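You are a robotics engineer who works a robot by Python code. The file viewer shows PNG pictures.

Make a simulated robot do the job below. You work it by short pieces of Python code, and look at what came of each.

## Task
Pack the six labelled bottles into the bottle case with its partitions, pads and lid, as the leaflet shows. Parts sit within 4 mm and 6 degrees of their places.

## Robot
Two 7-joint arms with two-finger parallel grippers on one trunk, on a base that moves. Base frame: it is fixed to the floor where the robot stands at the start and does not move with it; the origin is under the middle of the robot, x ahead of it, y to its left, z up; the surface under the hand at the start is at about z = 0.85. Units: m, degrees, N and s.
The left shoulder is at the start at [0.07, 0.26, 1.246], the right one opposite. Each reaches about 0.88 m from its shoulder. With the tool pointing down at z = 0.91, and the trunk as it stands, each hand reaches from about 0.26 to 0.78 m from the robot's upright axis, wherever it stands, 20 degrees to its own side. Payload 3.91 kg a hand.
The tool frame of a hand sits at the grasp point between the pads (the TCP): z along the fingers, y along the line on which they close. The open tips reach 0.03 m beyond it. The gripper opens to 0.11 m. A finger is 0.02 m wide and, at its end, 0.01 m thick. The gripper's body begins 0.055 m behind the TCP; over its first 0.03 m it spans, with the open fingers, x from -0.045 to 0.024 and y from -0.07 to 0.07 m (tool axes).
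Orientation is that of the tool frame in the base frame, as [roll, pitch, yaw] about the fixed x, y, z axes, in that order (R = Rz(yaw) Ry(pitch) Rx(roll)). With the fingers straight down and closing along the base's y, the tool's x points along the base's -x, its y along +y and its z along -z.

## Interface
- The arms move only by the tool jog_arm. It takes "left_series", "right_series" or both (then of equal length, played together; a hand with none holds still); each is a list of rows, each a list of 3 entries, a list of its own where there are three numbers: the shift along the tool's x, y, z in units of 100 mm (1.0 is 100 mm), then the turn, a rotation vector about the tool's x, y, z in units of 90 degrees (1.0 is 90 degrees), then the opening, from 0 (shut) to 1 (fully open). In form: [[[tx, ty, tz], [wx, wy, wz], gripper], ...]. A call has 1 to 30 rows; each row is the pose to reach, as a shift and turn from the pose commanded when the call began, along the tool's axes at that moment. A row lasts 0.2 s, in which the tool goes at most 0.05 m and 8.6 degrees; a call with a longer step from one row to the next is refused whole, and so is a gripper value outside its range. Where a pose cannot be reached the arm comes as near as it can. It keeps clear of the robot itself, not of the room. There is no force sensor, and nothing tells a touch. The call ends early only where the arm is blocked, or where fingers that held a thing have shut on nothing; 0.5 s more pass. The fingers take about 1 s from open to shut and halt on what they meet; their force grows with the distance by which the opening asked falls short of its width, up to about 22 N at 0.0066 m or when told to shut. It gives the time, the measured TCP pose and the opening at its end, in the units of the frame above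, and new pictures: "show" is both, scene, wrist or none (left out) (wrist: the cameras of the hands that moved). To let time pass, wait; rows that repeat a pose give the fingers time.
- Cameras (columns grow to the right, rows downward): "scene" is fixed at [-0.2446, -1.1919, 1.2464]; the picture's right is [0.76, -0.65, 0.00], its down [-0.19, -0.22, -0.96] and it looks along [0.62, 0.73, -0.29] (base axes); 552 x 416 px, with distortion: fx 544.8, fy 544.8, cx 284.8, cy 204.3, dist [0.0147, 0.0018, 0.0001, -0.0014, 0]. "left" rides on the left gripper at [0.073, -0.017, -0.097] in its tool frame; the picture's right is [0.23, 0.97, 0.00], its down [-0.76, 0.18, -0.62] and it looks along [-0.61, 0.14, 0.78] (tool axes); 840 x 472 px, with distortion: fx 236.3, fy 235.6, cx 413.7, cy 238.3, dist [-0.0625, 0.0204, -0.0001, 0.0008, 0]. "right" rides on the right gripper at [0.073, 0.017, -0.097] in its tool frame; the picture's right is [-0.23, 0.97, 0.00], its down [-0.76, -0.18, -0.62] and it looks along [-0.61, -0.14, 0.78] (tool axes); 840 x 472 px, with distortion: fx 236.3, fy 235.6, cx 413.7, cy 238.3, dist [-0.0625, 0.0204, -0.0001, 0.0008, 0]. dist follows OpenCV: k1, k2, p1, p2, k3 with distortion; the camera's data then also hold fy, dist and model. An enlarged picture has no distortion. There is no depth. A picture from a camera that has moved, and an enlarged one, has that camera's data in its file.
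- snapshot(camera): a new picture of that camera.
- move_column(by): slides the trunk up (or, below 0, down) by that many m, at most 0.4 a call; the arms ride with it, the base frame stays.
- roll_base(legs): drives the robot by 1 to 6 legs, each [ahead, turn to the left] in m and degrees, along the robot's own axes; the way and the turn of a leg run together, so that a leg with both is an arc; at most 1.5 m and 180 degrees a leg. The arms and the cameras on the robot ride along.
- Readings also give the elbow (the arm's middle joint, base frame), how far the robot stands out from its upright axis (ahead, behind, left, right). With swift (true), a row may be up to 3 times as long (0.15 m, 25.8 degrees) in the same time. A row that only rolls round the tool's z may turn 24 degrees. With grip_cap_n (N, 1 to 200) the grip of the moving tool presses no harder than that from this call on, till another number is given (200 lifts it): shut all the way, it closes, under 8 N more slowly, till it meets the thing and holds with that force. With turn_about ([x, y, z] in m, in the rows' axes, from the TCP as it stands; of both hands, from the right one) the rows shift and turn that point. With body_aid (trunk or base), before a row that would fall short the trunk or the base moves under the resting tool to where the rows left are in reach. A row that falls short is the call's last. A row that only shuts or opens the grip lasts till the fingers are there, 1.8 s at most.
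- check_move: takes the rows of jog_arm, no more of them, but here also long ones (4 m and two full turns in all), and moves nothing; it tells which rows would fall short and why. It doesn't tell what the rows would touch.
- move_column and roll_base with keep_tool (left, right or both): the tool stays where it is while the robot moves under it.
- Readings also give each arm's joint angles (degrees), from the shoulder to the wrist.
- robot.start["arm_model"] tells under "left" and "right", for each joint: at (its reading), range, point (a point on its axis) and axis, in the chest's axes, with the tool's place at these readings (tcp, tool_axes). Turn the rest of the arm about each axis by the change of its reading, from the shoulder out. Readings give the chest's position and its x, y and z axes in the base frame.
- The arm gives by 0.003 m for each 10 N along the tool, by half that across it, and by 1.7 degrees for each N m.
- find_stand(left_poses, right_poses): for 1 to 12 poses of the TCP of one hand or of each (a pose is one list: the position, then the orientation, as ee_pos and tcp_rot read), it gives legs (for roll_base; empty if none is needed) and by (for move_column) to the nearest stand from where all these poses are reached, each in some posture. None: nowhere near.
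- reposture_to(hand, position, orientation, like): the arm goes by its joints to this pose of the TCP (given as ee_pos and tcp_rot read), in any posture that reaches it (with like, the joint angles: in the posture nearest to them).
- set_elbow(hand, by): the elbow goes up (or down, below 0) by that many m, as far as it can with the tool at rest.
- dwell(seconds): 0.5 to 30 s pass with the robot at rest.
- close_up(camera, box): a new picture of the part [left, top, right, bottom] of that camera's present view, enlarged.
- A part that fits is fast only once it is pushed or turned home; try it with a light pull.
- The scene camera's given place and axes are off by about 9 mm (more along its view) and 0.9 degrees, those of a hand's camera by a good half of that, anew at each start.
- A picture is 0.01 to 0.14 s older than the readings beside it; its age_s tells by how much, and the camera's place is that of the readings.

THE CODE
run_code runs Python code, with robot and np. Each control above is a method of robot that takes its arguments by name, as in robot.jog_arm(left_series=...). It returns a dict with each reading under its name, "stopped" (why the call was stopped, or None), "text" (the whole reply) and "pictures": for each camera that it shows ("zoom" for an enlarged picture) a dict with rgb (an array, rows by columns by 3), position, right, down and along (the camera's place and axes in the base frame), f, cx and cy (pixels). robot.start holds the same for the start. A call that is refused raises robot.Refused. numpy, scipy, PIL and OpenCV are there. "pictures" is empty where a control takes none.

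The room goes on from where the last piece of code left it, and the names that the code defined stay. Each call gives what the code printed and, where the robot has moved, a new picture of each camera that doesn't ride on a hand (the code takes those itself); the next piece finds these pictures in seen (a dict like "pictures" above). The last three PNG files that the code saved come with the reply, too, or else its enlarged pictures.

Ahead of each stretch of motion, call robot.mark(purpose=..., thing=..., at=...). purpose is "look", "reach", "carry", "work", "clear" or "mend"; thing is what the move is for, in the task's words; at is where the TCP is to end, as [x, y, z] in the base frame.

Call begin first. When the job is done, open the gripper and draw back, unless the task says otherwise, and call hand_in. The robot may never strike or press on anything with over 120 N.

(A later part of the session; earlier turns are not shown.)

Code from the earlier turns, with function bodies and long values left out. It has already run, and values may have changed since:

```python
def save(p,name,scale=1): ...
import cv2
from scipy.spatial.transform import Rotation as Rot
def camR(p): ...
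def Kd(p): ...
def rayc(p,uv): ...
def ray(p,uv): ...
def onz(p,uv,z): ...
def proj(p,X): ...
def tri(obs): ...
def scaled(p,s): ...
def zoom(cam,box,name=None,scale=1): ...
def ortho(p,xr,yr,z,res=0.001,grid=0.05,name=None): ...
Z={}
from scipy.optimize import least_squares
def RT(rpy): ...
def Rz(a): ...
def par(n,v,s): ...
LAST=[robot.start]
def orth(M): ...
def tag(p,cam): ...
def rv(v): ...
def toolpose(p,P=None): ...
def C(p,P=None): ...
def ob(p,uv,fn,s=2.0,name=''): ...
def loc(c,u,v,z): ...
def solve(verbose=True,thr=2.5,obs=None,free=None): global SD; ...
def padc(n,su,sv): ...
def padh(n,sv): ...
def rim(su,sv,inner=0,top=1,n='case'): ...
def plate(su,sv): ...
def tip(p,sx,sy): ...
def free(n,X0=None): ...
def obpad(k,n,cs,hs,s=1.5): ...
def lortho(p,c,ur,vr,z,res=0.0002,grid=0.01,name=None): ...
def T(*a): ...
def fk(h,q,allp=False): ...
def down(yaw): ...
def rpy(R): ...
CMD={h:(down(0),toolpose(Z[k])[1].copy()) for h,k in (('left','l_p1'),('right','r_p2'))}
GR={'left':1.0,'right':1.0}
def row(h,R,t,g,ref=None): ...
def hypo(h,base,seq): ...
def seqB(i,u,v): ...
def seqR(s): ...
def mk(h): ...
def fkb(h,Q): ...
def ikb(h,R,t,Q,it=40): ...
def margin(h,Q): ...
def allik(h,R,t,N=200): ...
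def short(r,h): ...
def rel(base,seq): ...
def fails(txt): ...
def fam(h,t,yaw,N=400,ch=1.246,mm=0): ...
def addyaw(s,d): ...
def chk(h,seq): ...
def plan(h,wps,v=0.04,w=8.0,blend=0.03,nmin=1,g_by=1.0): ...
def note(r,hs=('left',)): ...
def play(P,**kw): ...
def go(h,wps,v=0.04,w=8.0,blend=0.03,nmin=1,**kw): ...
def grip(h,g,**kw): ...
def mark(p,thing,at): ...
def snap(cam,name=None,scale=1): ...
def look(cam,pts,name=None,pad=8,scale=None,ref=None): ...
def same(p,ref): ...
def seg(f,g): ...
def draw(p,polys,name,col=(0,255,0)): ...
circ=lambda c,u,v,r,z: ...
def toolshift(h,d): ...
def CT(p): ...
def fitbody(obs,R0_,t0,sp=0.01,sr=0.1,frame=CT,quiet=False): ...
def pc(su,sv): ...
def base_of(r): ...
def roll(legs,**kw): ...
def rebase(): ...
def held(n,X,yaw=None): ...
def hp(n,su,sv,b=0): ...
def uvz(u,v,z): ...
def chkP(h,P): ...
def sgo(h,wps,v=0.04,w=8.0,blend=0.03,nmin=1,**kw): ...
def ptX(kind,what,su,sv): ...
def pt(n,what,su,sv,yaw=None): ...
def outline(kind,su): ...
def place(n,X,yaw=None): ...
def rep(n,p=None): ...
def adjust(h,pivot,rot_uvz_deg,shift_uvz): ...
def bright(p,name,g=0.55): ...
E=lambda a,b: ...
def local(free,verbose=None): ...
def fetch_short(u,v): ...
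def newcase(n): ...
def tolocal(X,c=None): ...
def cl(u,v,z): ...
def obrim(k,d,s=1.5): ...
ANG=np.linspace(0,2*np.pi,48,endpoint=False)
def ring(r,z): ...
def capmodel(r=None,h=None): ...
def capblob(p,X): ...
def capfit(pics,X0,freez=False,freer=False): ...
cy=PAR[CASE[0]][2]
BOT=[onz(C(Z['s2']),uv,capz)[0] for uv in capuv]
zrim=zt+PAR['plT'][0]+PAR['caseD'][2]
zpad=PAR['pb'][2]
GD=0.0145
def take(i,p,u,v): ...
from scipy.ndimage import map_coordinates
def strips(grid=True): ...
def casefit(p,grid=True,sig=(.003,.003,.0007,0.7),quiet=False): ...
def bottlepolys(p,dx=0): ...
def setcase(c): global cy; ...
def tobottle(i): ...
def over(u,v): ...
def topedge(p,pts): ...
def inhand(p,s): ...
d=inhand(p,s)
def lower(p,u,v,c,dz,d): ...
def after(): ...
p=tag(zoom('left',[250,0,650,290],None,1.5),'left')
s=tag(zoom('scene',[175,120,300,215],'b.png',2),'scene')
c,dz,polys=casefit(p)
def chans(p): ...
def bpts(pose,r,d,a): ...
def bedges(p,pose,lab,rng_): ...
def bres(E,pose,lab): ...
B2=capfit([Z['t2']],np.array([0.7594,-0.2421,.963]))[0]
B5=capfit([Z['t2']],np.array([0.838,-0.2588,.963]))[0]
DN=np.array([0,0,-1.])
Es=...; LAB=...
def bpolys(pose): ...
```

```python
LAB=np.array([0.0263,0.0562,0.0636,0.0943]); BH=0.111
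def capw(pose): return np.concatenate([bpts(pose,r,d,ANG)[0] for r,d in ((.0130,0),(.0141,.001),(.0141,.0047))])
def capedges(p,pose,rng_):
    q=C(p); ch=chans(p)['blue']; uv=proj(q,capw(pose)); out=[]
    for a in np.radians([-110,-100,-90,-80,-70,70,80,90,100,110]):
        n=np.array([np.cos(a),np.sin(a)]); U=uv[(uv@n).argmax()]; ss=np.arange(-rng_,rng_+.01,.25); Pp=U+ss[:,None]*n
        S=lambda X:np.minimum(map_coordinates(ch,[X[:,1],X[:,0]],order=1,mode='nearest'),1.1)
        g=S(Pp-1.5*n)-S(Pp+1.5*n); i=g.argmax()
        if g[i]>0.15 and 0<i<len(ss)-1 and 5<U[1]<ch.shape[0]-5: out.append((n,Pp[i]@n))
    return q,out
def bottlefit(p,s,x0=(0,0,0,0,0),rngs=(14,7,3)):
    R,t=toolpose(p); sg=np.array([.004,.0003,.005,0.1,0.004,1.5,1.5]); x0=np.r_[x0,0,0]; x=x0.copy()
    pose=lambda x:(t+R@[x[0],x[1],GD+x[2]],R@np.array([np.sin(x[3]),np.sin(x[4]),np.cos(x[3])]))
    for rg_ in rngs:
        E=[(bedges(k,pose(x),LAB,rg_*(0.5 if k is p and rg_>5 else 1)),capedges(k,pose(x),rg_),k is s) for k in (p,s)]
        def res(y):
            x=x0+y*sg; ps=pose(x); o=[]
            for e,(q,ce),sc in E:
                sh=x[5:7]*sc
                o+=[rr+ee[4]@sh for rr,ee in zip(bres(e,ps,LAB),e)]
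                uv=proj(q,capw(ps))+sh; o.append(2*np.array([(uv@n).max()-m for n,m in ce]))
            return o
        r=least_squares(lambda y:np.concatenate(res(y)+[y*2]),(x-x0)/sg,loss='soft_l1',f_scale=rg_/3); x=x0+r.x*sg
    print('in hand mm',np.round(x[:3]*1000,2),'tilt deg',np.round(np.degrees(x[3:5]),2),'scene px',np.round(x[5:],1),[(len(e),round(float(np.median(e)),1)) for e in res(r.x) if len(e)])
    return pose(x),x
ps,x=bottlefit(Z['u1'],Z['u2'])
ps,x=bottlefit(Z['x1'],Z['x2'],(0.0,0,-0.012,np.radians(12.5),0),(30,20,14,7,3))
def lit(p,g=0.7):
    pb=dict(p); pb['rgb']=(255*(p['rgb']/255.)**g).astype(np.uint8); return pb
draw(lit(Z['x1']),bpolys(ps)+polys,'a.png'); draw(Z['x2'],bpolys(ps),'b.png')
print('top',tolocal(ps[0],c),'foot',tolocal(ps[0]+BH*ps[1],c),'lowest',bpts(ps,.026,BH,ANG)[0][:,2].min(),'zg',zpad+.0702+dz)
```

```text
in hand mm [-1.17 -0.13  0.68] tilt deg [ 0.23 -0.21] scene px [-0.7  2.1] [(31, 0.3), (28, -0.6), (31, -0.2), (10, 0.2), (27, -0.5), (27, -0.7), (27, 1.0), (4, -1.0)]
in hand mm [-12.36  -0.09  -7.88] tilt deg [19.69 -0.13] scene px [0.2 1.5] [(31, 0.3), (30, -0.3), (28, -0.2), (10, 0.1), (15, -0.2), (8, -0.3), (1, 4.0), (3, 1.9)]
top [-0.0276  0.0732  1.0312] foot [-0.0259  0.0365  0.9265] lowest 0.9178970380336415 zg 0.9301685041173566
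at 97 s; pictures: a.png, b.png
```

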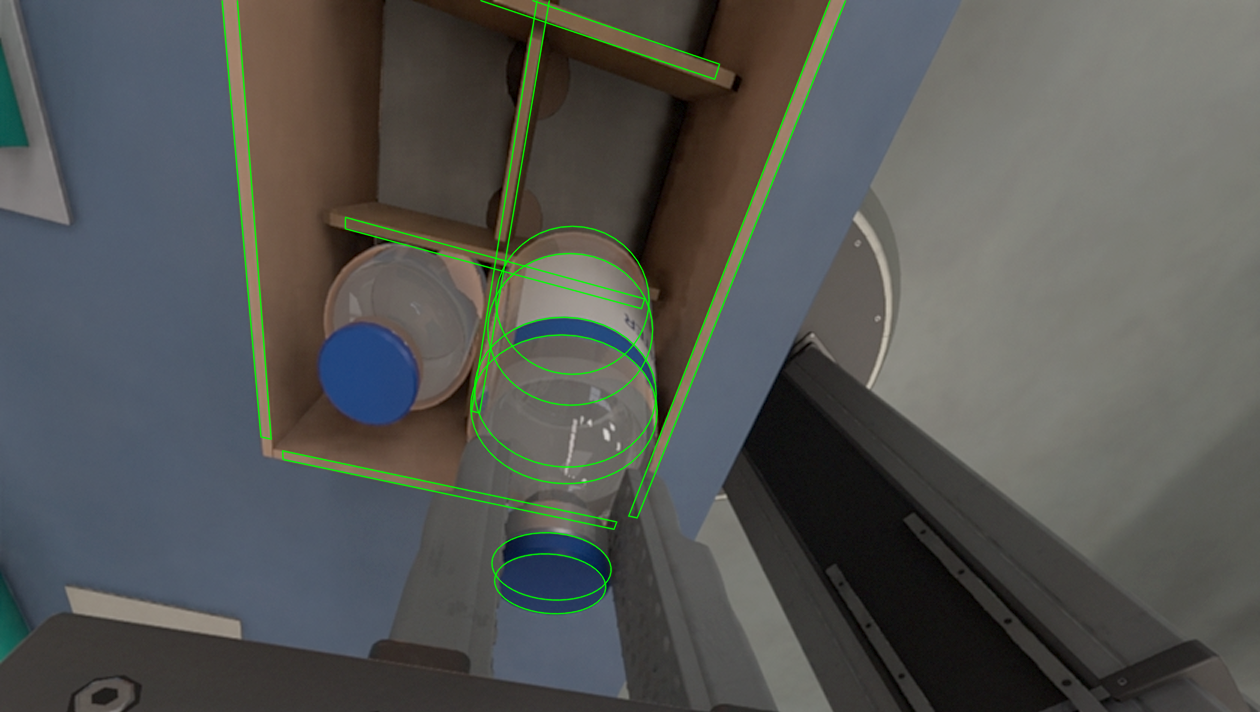

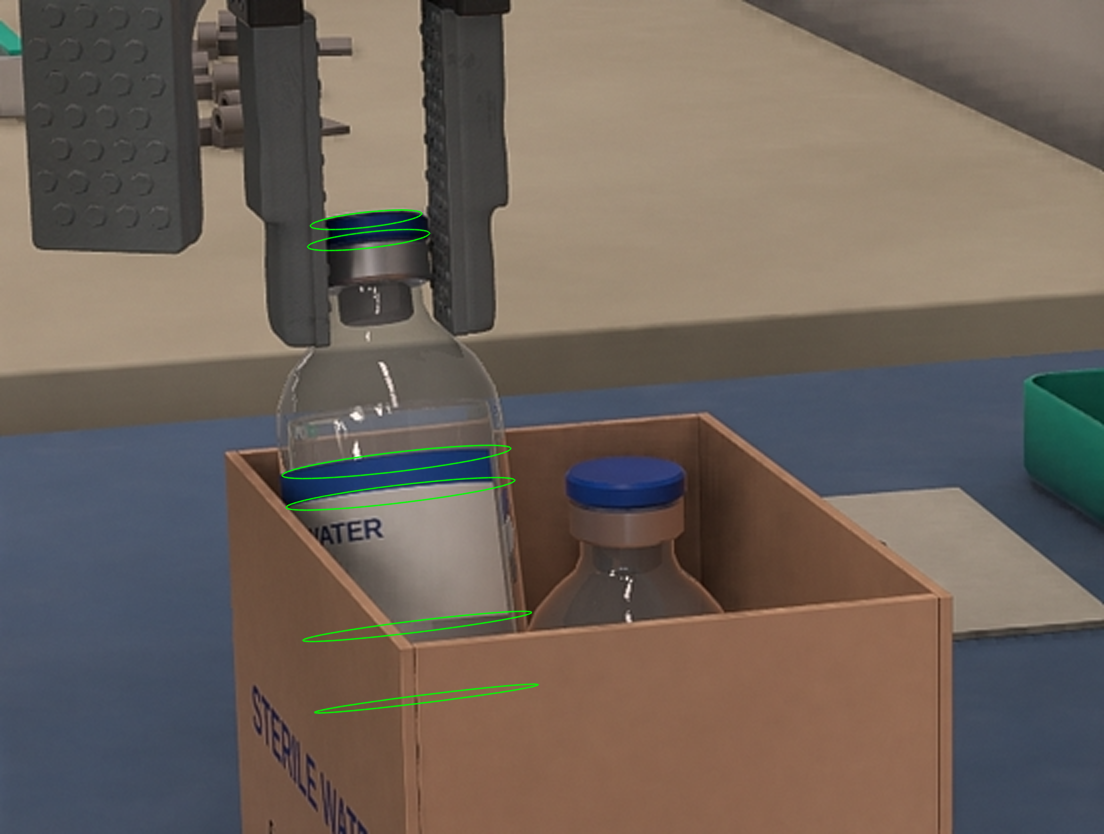

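```python
setcase(c)
R,t=toolpose(Z['x1']); Rn=R@rv([0,x[3],0]); tn=ps[0]-(GD-0.001)*ps[1]
print(chk('left',[(tn,Rn),(cl(-0.0287,0.057,1.06),cy+90)]))
P=plan('left',[(tn,Rn,0.037/0.11)],v=0.005,w=5)
if 'every' in chk('left',[(tn,Rn),(cl(-0.0287,0.057,1.06),cy+90)]):
    mark('mend','bottle',tn)
    play({'left':[(CMD['left'][0],CMD['left'][1],0.033/0.11)]})
    Z['y1']=tag(zoom('left',[250,0,650,290],None,1.5),'left'); Z['y2']=tag(zoom('scene',[175,120,300,215],None,2),'scene')
    ps,x=bottlefit(Z['y1'],Z['y2'],x[:5],(14,7,3))
    draw(lit(Z['y1']),bpolys(ps),'a.png'); draw(Z['y2'],bpolys(ps),'b.png')
```

```text
every row is in reach
t=97.5 left [0.3525, -0.2889, 1.036] err mm [-1.2  0.  -1.8] deg [-0.1  0.4 -0.1] w 0.0328 q [ 117   -1 -106  129  -60   11  -22] chest z 1.2462 
in hand mm [-17.37  -0.06  -7.27] tilt deg [22.21 -0.62] scene px [0.2 2.2] [(31, 0.4), (30, -0.3), (29, -0.0), (10, -0.4), (40, -0.1), (36, -0.2), (18, 1.2), (3, 0.4)]
at 98 s; pictures: scene, a.png, b.png
```

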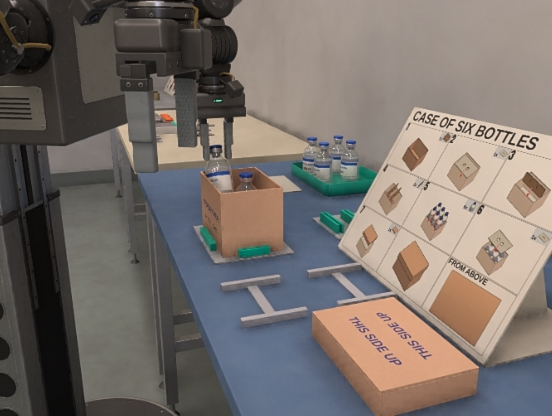

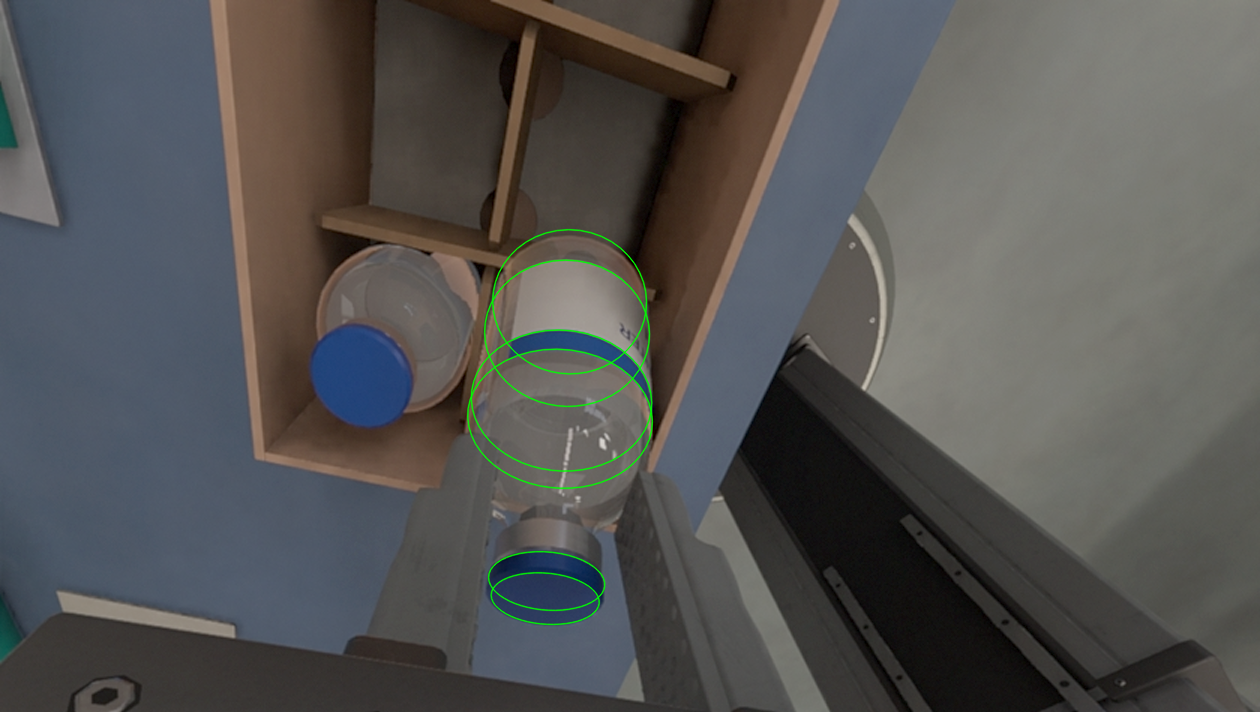

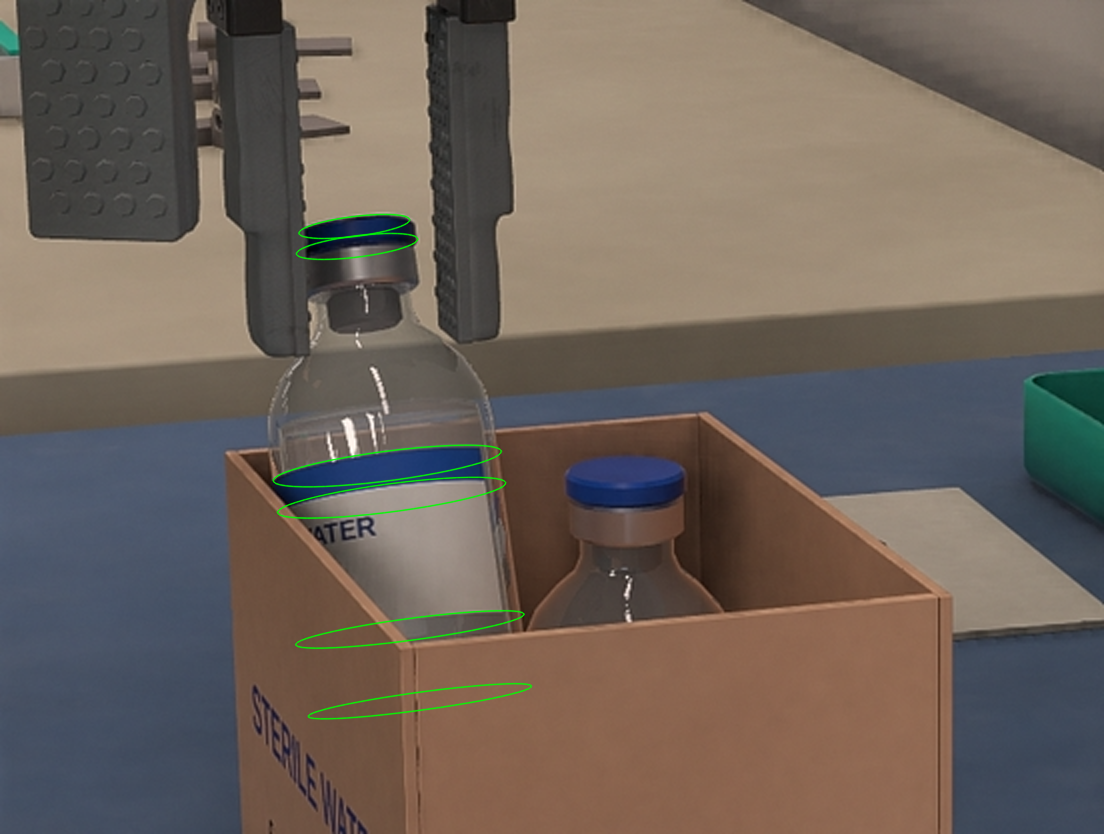

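```python
R,t=toolpose(Z['y1']); CMD['left']=(R.copy(),t.copy())
Rn=R@rv([0,x[3],0]); tn=ps[0]-(GD-0.001)*ps[1]
mark('mend','bottle',tn)
sgo('left',[(t+[0,0,0.005],None,0.037/0.11),(tn,Rn)],v=0.006,w=5,blend=0.003)
grip('left',0.0)
def both(bl=[250,0,650,290],bs=[175,120,300,215]): return tag(zoom('left',bl,None,1.5),'left'),tag(zoom('scene',bs,None,2),'scene')
p,s=both(); ps,x=bottlefit(p,s); c,dz,polys=casefit(p)
draw(lit(p),bpolys(ps)+polys,'a.png'); draw(s,bpolys(ps),'b.png')
print('top',tolocal(ps[0],c),'foot',tolocal(ps[0]+BH*ps[1],c))
```

```text
Traceback (most recent call last):
  File "code65", line 5, in <module>
    sgo('left',[(t+[0,0,0.005],None,0.037/0.11),(tn,Rn)],v=0.006,w=5,blend=0.003)
    ~~~^^^^^^^^^^^^^^^^^^^^^^^^^^^^^^^^^^^^^^^^^^^^^^^^^^^^^^^^^^^^^^^^^^^^^^^^^^
  File "code32", line 15, in sgo
    if 'every row' not in txt: raise RuntimeError(txt)
                               ^^^^^^^^^^^^^^^^^^^^^^^
RuntimeError: left hand would fall short: row 7 (row 7: joint 4 at its end (1 is at the shoulder); short by 0.004 m and 3.0 degrees; the last pose is in reach with the trunk moved by 0.05 m; with body_aid the robot looks for a place from which the rows are in reach)
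at 98 s; pictures: scene
```

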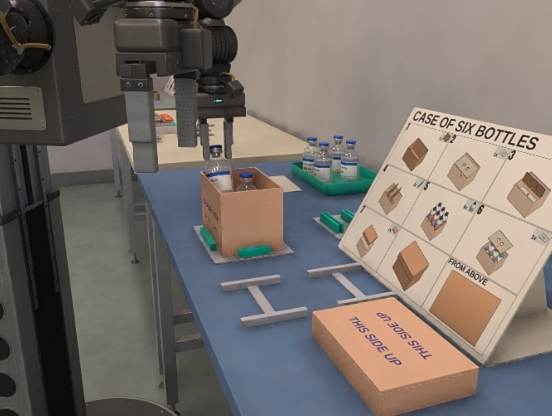

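```python
Rn=R@rv([0,np.radians(15),0]); tn=ps[0]+0.008*ps[1]-Rn@[0,0,0.0215]
sgo('left',[(t+[0,0,0.005],None,0.037/0.11),(tn,Rn)],v=0.006,w=5,blend=0.003)
grip('left',0.0)
def both(bl=[250,0,650,290],bs=[175,120,300,215]): return tag(zoom('left',bl,None,1.5),'left'),tag(zoom('scene',bs,None,2),'scene')
p,s=both(); ps,x=bottlefit(p,s,(-0.001,0,-0.001,np.radians(7.2),0)); c,dz,polys=casefit(p)
draw(lit(p),bpolys(ps)+polys,'a.png'); draw(s,bpolys(ps),'b.png')
print('top',tolocal(ps[0],c),'foot',tolocal(ps[0]+BH*ps[1],c))
```

```text
t=99.3 left [0.3601, -0.2715, 1.0414] err mm [ 0.8 -1.5 -0.9] deg [-0.1 -0.2  0.2] w 0.0369 q [ 116    6 -105  143  -59   -8  -17] chest z 1.2463 
t=100.1 left [0.3602, -0.2715, 1.0414] err mm [ 0.9 -1.5 -0.9] deg [ 0.1 -0.3  0.2] w 0.0267 q [ 116    6 -105  143  -59   -8  -17] chest z 1.2463 
in hand mm [-1.57 -0.17 -0.63] tilt deg [7.66 0.04] scene px [-0.9 -0.7] [(29, 0.3), (28, -0.2), (28, -0.1), (10, 0.2), (40, -0.1), (40, -0.2), (18, 1.1), (5, -1.3)]
casefit mm [-0.66 -0.82 -0.  ] yaw 0.09 inliers 204 of 257
top [-0.0274  0.0788  1.0284] foot [-0.0265  0.0367  0.9257]
at 100 s; pictures: scene, a.png, b.png
```

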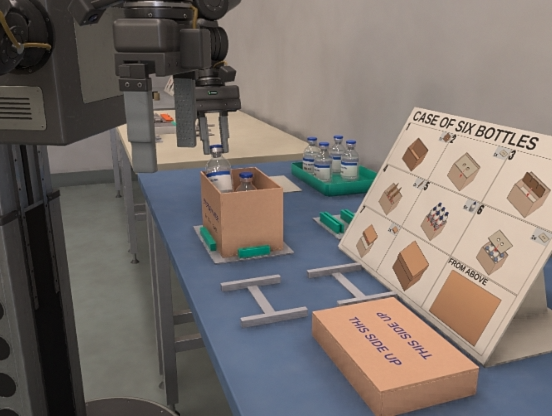

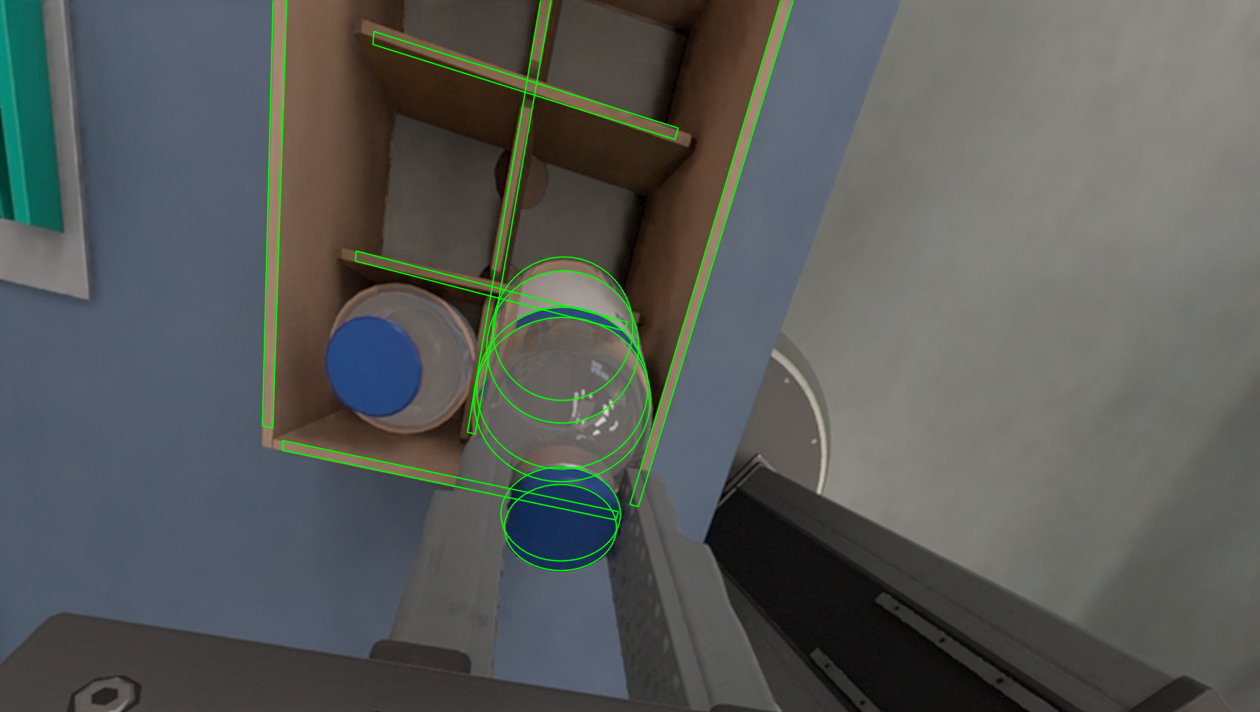

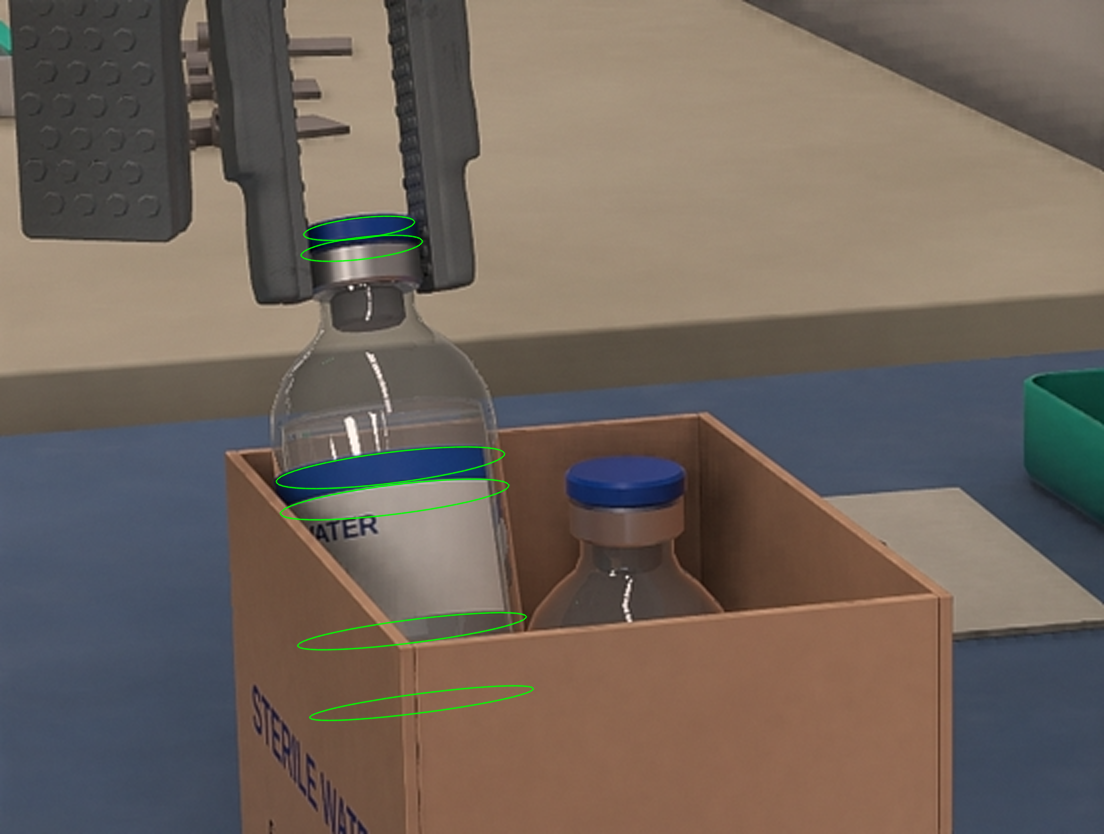

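```python
def aim(p,ps,c,u,v,z):
    R,t=toolpose(p); dR=rv(np.cross(ps[1],DN)/max(np.linalg.norm(np.cross(ps[1],DN)),1e-9)*np.arccos(np.clip(ps[1]@DN,-1,1)))
    foot=ps[0]+BH*ps[1]; tn=loc(c,u,v,z)+dR@(t-foot)
    return dR@CMD['left'][0],CMD['left'][1]+tn-t
def survey(x0,bl=[250,0,650,290],bs=[175,105,305,205],rngs=(14,7,3)):
    p,s=both(bl,bs); ps,x=bottlefit(p,s,x0,rngs); c,dz,polys=casefit(p)
    foot=ps[0]+BH*ps[1]
    draw(lit(p),bpolys(ps)+polys,'a.png'); draw(s,bpolys(ps),'b.png')
    print('top',tolocal(ps[0],c),'foot',tolocal(foot,c),'foot over pad mm',round((foot[2]-zpad-dz)*1000,1),'tcp-cmd',np.round((tolocal(toolpose(p)[1],c)-tolocal(CMD['left'][1],c))*1000,1))
    return p,s,ps,x,c,dz
setcase(c); zg=zpad+0.0702
Rn,tn=aim(p,ps,c,-0.0278,0.0565,zg+0.005)
mark('mend','bottle',tn)
sgo('left',[(CMD['left'][1]+[0,0,0.005],),(tn,Rn)],v=0.005,w=4,blend=0.002)
p,s,ps,x,c,dz=survey(x[:5])
```

```text
t=102.4 left [0.3487, -0.2946, 1.0594] err mm [-0.5  1.1  0.3] deg [-0.  -0.2  0.2] w 0.0266 q [ 120   -4 -106  122  -62   23  -26] chest z 1.2462 
in hand mm [-1.72 -0.17 -0.19] tilt deg [7.74 0.03] scene px [4.3 1.7] [(28, 0.3), (28, -0.6), (20, 0.1), (10, 0.5), (35, -0.1), (34, -0.4), (7, 1.3), (4, -0.7)]
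casefit mm [-1.26  1.34  0.87] yaw 0.12 inliers 157 of 201
top [-0.0281  0.0567  1.0457] foot [-0.0282  0.0562  0.9347] foot over pad mm 74.5 tcp-cmd [-0.9  0.6  0.5]
at 102 s; pictures: scene, a.png, b.png
```

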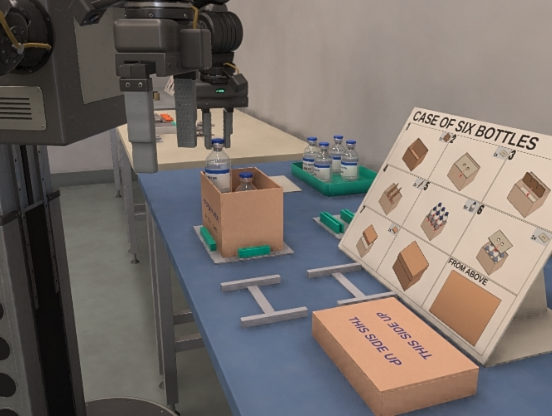

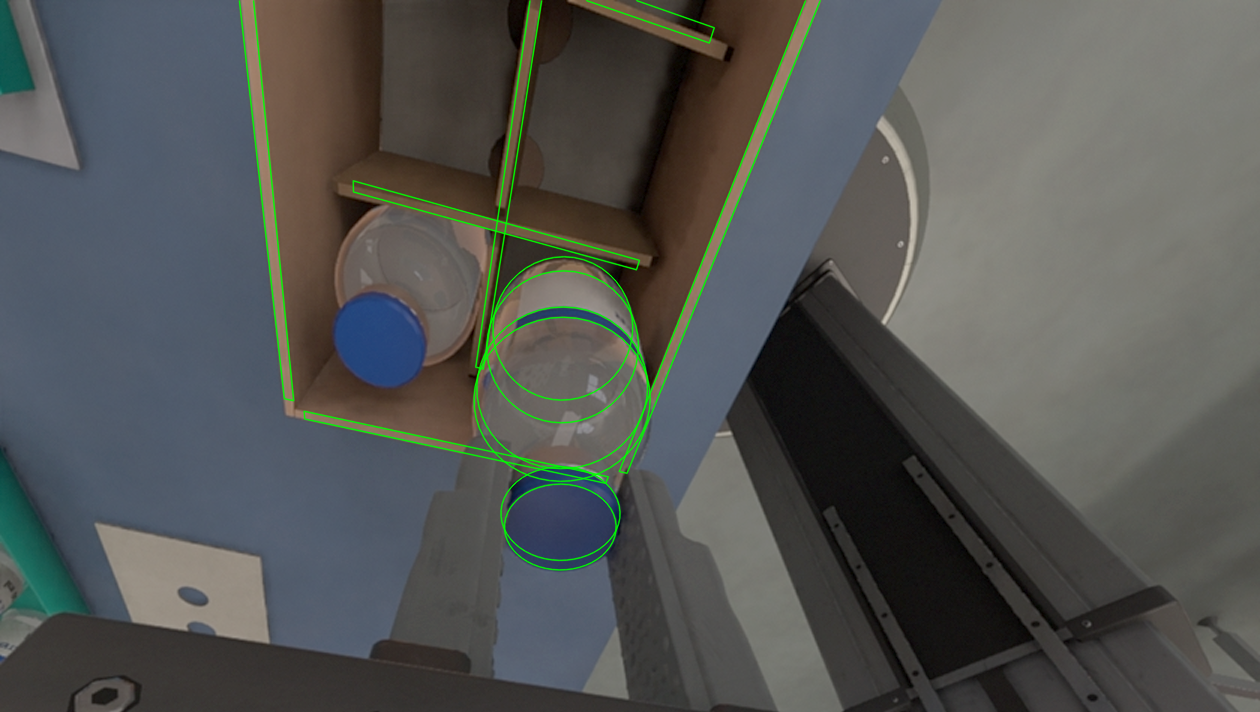

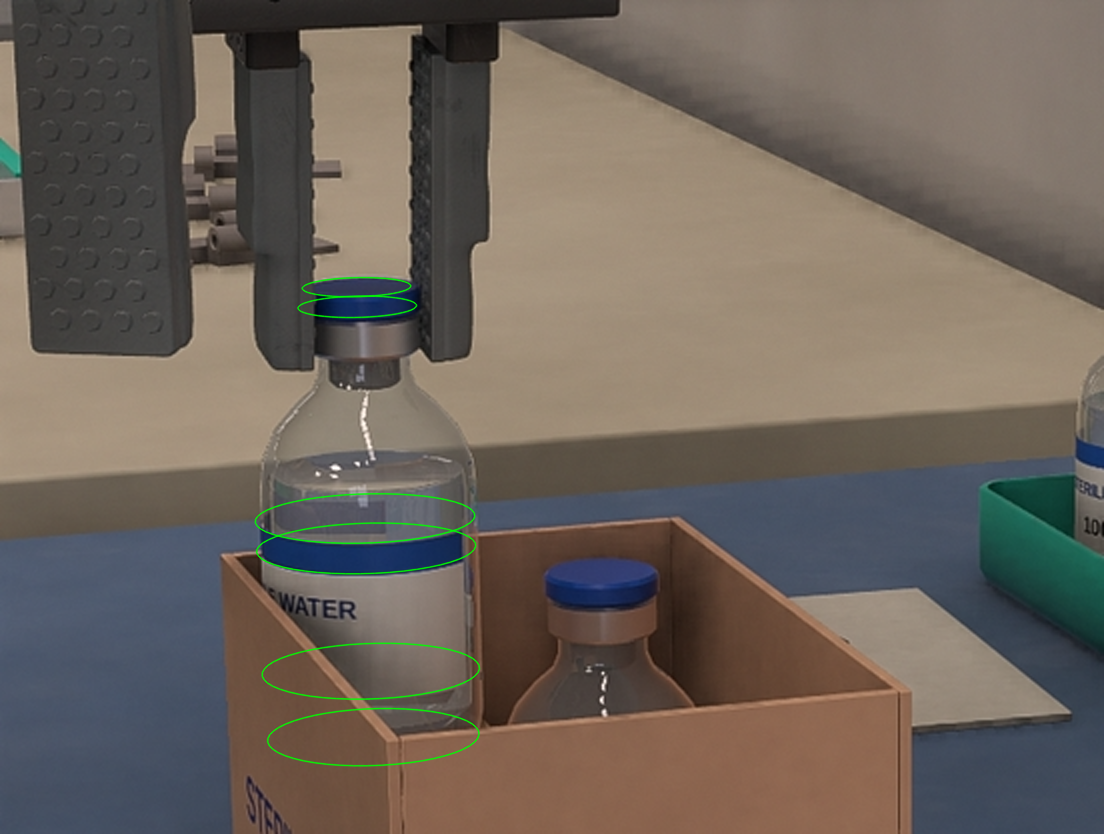

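```python
def stripfit(p,c,dz,a,b,axis,rng_=0.006):
    """offset of a partition's top edge (along axis) at both ends of the stretch a..b"""
    q=C(p); im=chans(p)['R']; H,W=im.shape; zg=zpad+0.0702+dz; f=np.linspace(0,1,30); n=np.eye(3)[axis]
    base=np.array([np.r_[np.array(a)+k*(np.array(b)-a),zg] for k in f]); offs=np.arange(-rng_-.003,rng_+.003,0.0001)
    X=(base[:,None]+offs[None,:,None]*n).reshape(-1,3)@Rz(c[2]).T+[c[0],c[1],0]; U=proj(q,X)
    V=map_coordinates(im,[U[:,1],U[:,0]],order=1,mode='constant',cval=np.nan).reshape(len(f),-1)
    G=np.zeros_like(V); G[:,3:-3]=V[:,6:]-V[:,:-6]; G=np.clip(np.nan_to_num(G),-.25,.25); M=np.zeros_like(V); M[:,15:-15]=G[:,:-30]-G[:,30:]
    best=(-9,0,0); o=np.arange(-rng_,rng_,0.0001)
    for o1 in o:
        idx=np.round((o1*(1-f)[None]+o[:,None]*f[None]-offs[0])/0.0001).astype(int); sc=M[np.arange(len(f))[None],idx].mean(1); j=sc.argmax()
        if sc[j]>best[0]: best=(sc[j],o1,o[j])
    return best
def gridfit(p,c,dz):
    out={}
    for nm,a,b,ax in (('+v',(-.05,.0288),(.05,.0288),1),('-v',(-.05,-.0288),(.05,-.0288),1),('long',(0,-.078),(0,.078),0)):
        sc,o1,o2=stripfit(p,c,dz,a,b,ax); out[nm]=(o1,o2)
        k=(0.0287/.05) if ax==1 else 0.0575/.078; m=(o1+o2)/2; h=(o2-o1)/2*k
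        print('  partition',nm,'offset mm at cells: minus side %.1f, middle %.1f, plus side %.1f  (score %.2f)'%((m-h)*1000,m*1000,(m+h)*1000,sc))
    return out
gridfit(p,c,dz); setcase(c)
Rn,tn=aim(p,ps,c,-0.0288,0.0578,zg+dz+0.004)
mark('carry','bottle',tn-[0,0,0.074])
play({'left':[(Rn,tn-[0,0,z],0.0) for z in (0,0.002,0.005,0.008)]})
p,s,ps,x,c,dz=survey(x[:5]); gridfit(p,c,dz);
```

```text
partition +v offset mm at cells: minus side -1.3, middle -0.3, plus side 0.7  (score 0.40)
  partition -v offset mm at cells: minus side 1.7, middle 1.3, plus side 0.8  (score 0.18)
  partition long offset mm at cells: minus side -0.3, middle 0.9, plus side 2.0  (score 0.22)
t=103.4 left [0.3489, -0.294, 1.0507] err mm [-0.   0.4 -0.1] deg [-0.3 -0.   0.2] w 0.0266 q [ 119   -4 -106  123  -62   22  -26] chest z 1.2462 
in hand mm [-1.59 -0.08 -0.32] tilt deg [ 7.66 -0.05] scene px [-0.7  0.6] [(28, 0.4), (28, -0.5), (17, -0.2), (10, 0.4), (38, -0.2), (38, -0.5), (13, 1.4), (8, -1.7)]
casefit mm [ 1.36 -0.12  0.4 ] yaw -0.03 inliers 159 of 197
top [-0.0296  0.0573  1.0364] foot [-0.0295  0.057   0.9254] foot over pad mm 65.6 tcp-cmd [-0.2  0.2 -0.6]
  partition +v offset mm at cells: minus side -1.4, middle -0.4, plus side 0.6  (score 0.40)
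  partition -v offset mm at cells: minus side 1.6, middle 1.3, plus side 1.0  (score 0.16)
  partition long offset mm at cells: minus side -0.2, middle 0.9, plus side 2.0  (score 0.22)
at 103 s; pictures: scene, a.png, b.png
```

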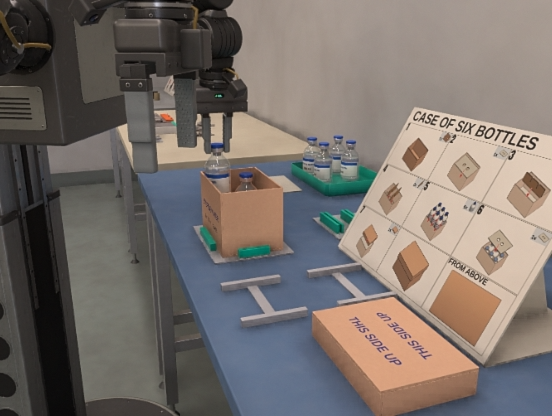

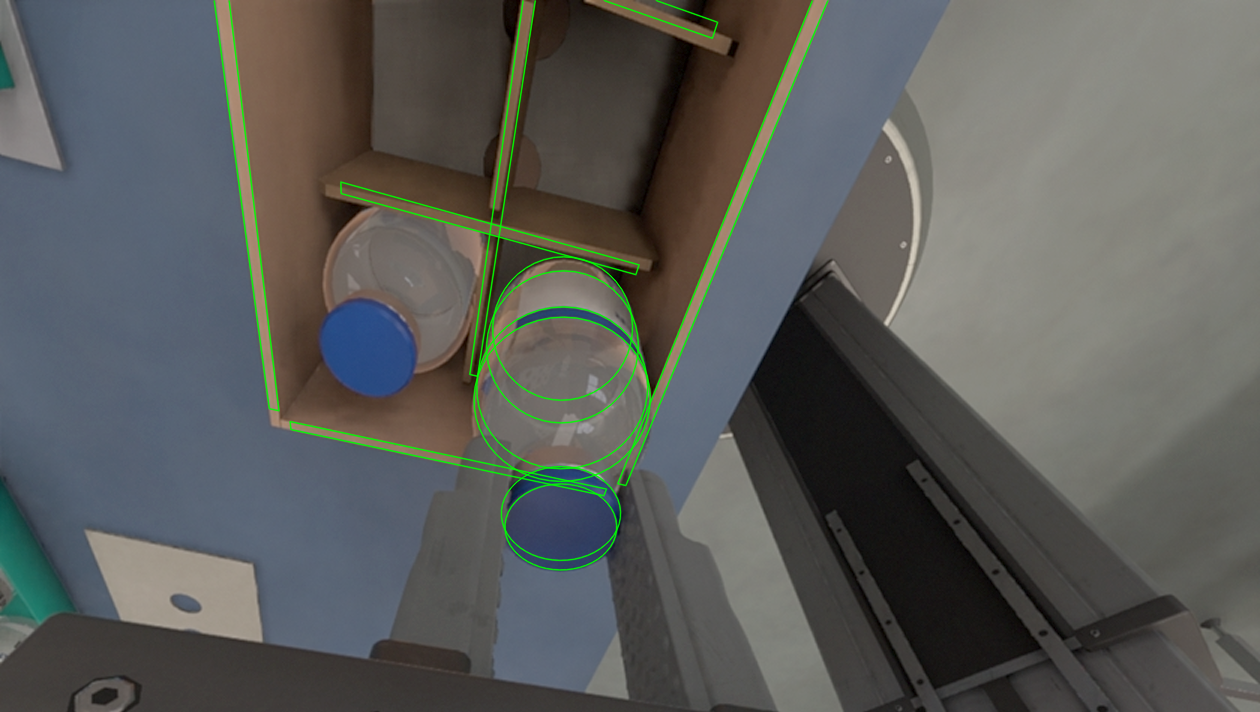

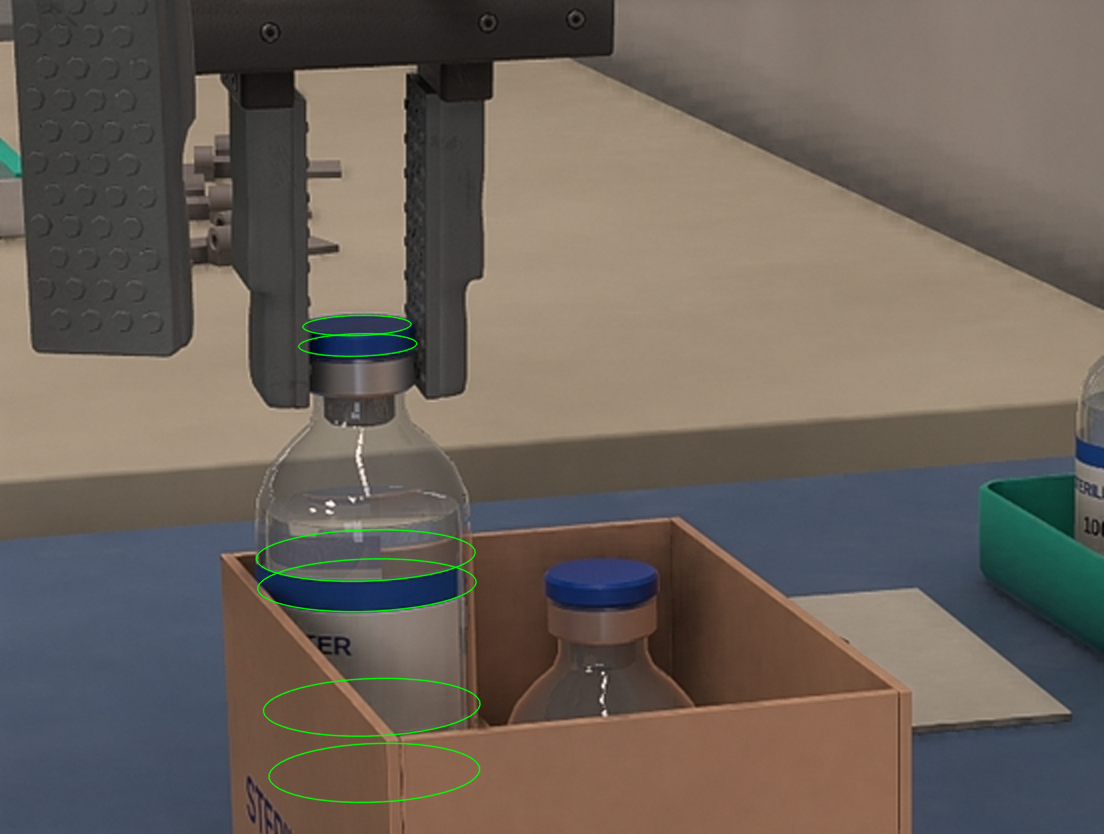

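```python
def home(p,ps,c,dz,u,v):
    setcase(c); foot=ps[0]+BH*ps[1]; e=loc(c,u,v,0)-foot; e[2]=0; D=foot[2]-zpad-dz; assert 0.055<D<0.069 and np.linalg.norm(e)<0.004
    t0=CMD['left'][1].copy(); fs=[0.06,0.2,0.4,0.6,0.78,0.9,0.97,1.0]
    play({'left':[(CMD['left'][0],t0+e*min(1,f*3)-[0,0,D*f],0.0) for f in fs]})
def release():
    mark('clear','bottle',np.r_[CMD['left'][1][:2],1.03])
    grip('left',0.032/0.11)
    go('left',[(np.r_[CMD['left'][1][:2],1.025],)],v=0.018)
home(p,ps,c,dz,-0.0285,0.0573)
p,s,ps,x,c,dz=survey(x[:5])
if abs(x[2])<0.003 and (ps[0]+BH*ps[1])[2]-zpad-dz<0.0025: release()
```

```text
t=105.5 left [0.3509, -0.2936, 0.9862] err mm [0.9 0.9 1. ] deg [-0.3 -0.   0.3] w 0.0266 q [ 112   -7 -113  121  -61   13  -26] chest z 1.2462 
in hand mm [-1.71 -0.03 -0.65] tilt deg [6.97 0.  ] scene px [-0.7  0.8] [(4, -1.2), (1, 0.7), (10, -0.7), (5, 0.0)]
casefit mm [-0.11  0.2   0.23] yaw -0.12 inliers 159 of 180
top [-0.0283  0.0575  0.9721] foot [-0.0284  0.0586  0.8612] foot over pad mm 1.6 tcp-cmd [0.1 0.3 0.4]
t=106.0 left [0.351, -0.2949, 0.9856] err mm [ 1.  -0.4  0.4] deg [-0.3 -0.   0.3] w 0.0319 q [ 112   -7 -113  121  -61   12  -27] chest z 1.2462 
t=107.2 left [0.3505, -0.2957, 1.0255] err mm [ 0.5 -1.2  0.5] deg [-0.3 -0.   0.3] w 0.0319 q [ 116   -5 -109  122  -62   18  -26] chest z 1.2462
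at 107 s; pictures: scene, a.png, b.png
```

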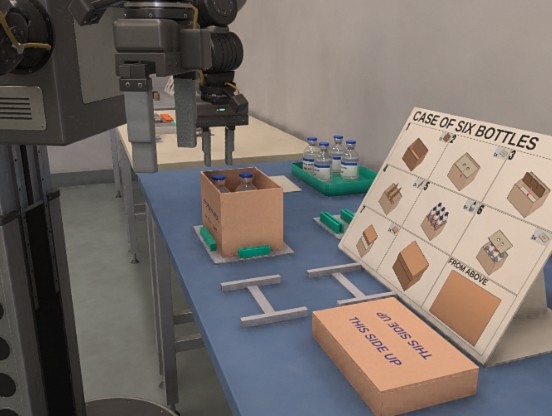

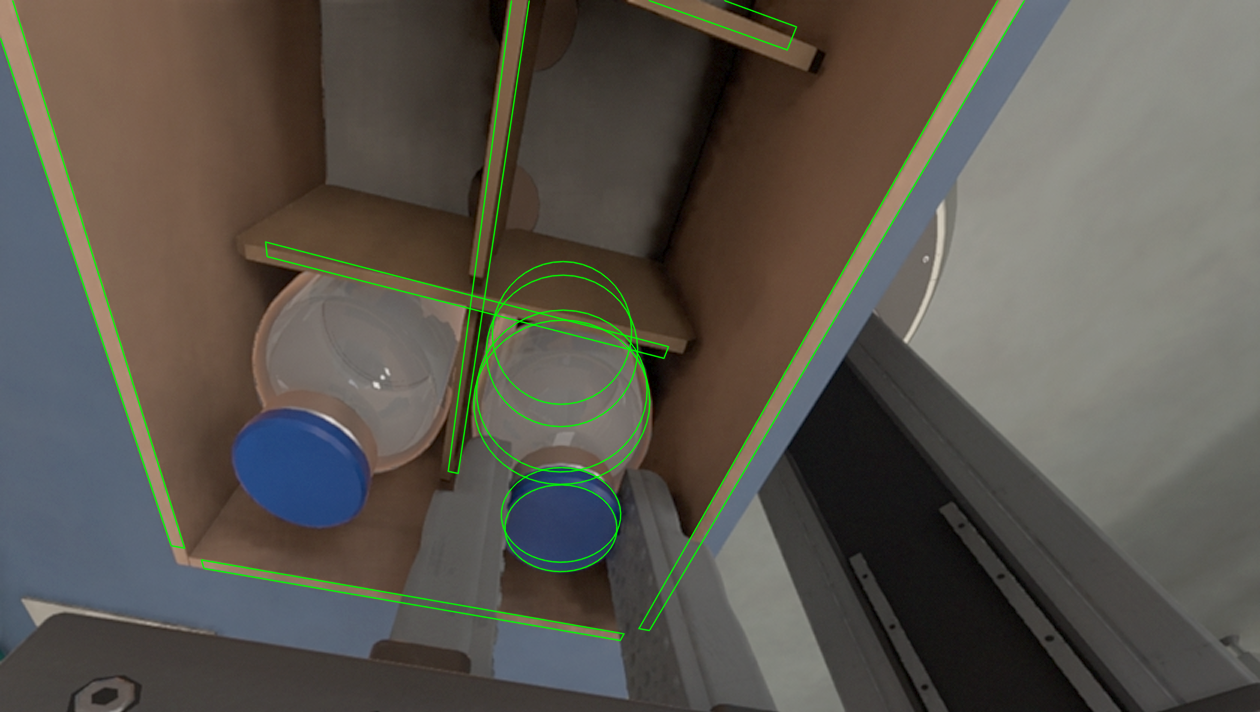

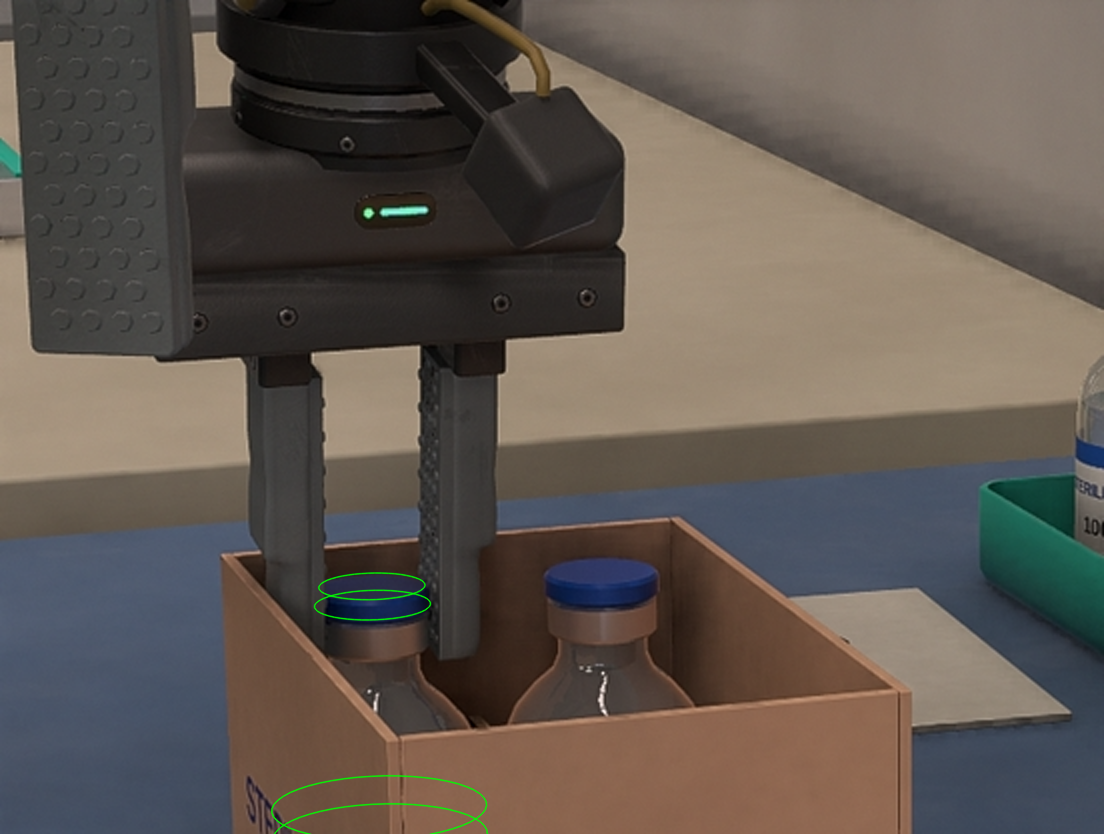

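```python
def take(i,p,u,v):
    R,t=toolpose(p); tgt=CMD['left'][1]+(BOT[i]+[0,0,GD]-t)
    mark('reach','bottle',tgt)
    go('left',[(tgt+[0,0,0.015],None,0.042/0.11),(tgt,None,0.038/0.11)],v=0.014,blend=0.006)
    grip('left',0.0,grip_cap_n=200)
    if not 0.022<LAST[0]['left_gripper_width']<0.031: raise RuntimeError('grip?')
    mark('carry','bottle',cl(u,v,0.985))
    hi=zrim+0.11+GD+0.02; d=cl(u,v,0)-tgt; d[2]=0; d/=np.linalg.norm(d)
    ui=u-np.sign(u)*0.0025; vi=v-np.sign(v)*0.0025*(abs(v)>0.02)
    sgo('left',[(tgt+[0,0,0.07],),(np.r_[(tgt+0.02*d)[:2],hi],),(cl(ui,vi,hi),cy+90),(cl(ui,vi,hi-0.014),)],v=0.033,blend=0.035)
    p,s,ps,x,c,dz=survey((0,0,0,0,0)); setcase(c)
    if abs(x[0])>0.004 or abs(x[2])>0.005 or abs(x[3])>0.03: raise RuntimeError('check the hold')
    Rn,tn=aim(p,ps,c,ui,vi,zg+dz+0.005); t0=CMD['left'][1]
    if np.linalg.norm((tn-t0)[:2])>0.005: raise RuntimeError('check the aim')
    go('left',[(np.r_[tn[:2],t0[2]-0.004],Rn),(tn,)],v=0.013,blend=0.002)
    out=survey(x[:5]); gridfit(out[0],out[4],out[5]); return out
p=tobottle(1); p,s,ps,x,c,dz=take(1,p,0.0287,0.0)
```

```text
t=111.1 left [0.7912, -0.1529, 1.0084] err mm [ 0.1 -0.5  0.4] deg [ 0.2 -0.1  0.2] w 0.0464 q [ 118   50 -132   96  -68   15 -110] chest z 1.2457 
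cap [ 0.7896 -0.1527  0.963 ] r 0.014 h 0.0047 rms px 1.9
t=112.1 left [0.7927, -0.1508, 0.9762] err mm [ 2.4  1.1 -0.9] deg [ 0.1  0.1 -0.1] w 0.0375 q [ 112   51 -130   94  -67   12 -111] chest z 1.2464 
t=113.0 left [0.7924, -0.1512, 0.9762] err mm [ 2.1  0.7 -0.9] deg [ 0.2 -0.1 -0.1] w 0.0267 q [ 112   51 -130   94  -67   12 -111] chest z 1.2464 
t=117.5 left [0.3836, -0.3653, 1.1063] err mm [ 2.  -0.8  0.4] deg [0.1 0.1 0. ] w 0.0267 q [ 122    0 -104  110  -66   25  -41] chest z 1.2461 
in hand mm [ 2.11 -0.19 -1.84] tilt deg [ 0.06 -0.21] scene px [-0.   0.8] [(18, 0.3), (16, -0.1), (18, -0.4), (10, -0.1), (35, -0.4), (35, -0.6), (35, 0.8), (6, -3.1)]
casefit mm [ 0.01  0.09 -0.05] yaw -0.22 inliers 266 of 342
top [ 0.0279 -0.0024  1.0927] foot [ 0.028  -0.0023  0.9817] foot over pad mm 122.4 tcp-cmd [ 1.6 -0.4 -0.6]
t=119.0 left [0.3818, -0.3623, 1.0583] err mm [ 1.  -0.6 -0.4] deg [ 0.1  0.1 -0.1] w 0.0267 q [ 116   -1 -106  112  -65   18  -39] chest z 1.2459 
in hand mm [ 2.14 -0.04 -1.98] tilt deg [ 0.04 -0.2 ] scene px [-0.7  0.7] [(16, 0.4), (16, -0.3), (16, -0.3), (10, -0.2), (34, -0.0), (34, -0.3), (1, 3.2), (6, -1.8)]
casefit mm [-0.17 -0.88 -0.06] yaw 0.1 inliers 277 of 342
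top [ 0.0256 -0.0003  1.0445] foot [0.0257 0.     0.9335] foot over pad mm 74.2 tcp-cmd [ 1.  -1.3 -1.7]
  partition +v offset mm at cells: minus side -1.7, middle -0.4, plus side 0.8  (score 0.12)
  partition -v offset mm at cells: minus side 1.2, middle 0.5, plus side -0.3  (score 0.50)
  partition long offset mm at cells: minus side -0.6, middle 0.7, plus side 1.9  (score 0.15)
at 119 s; pictures: scene, a.png, b.png
```

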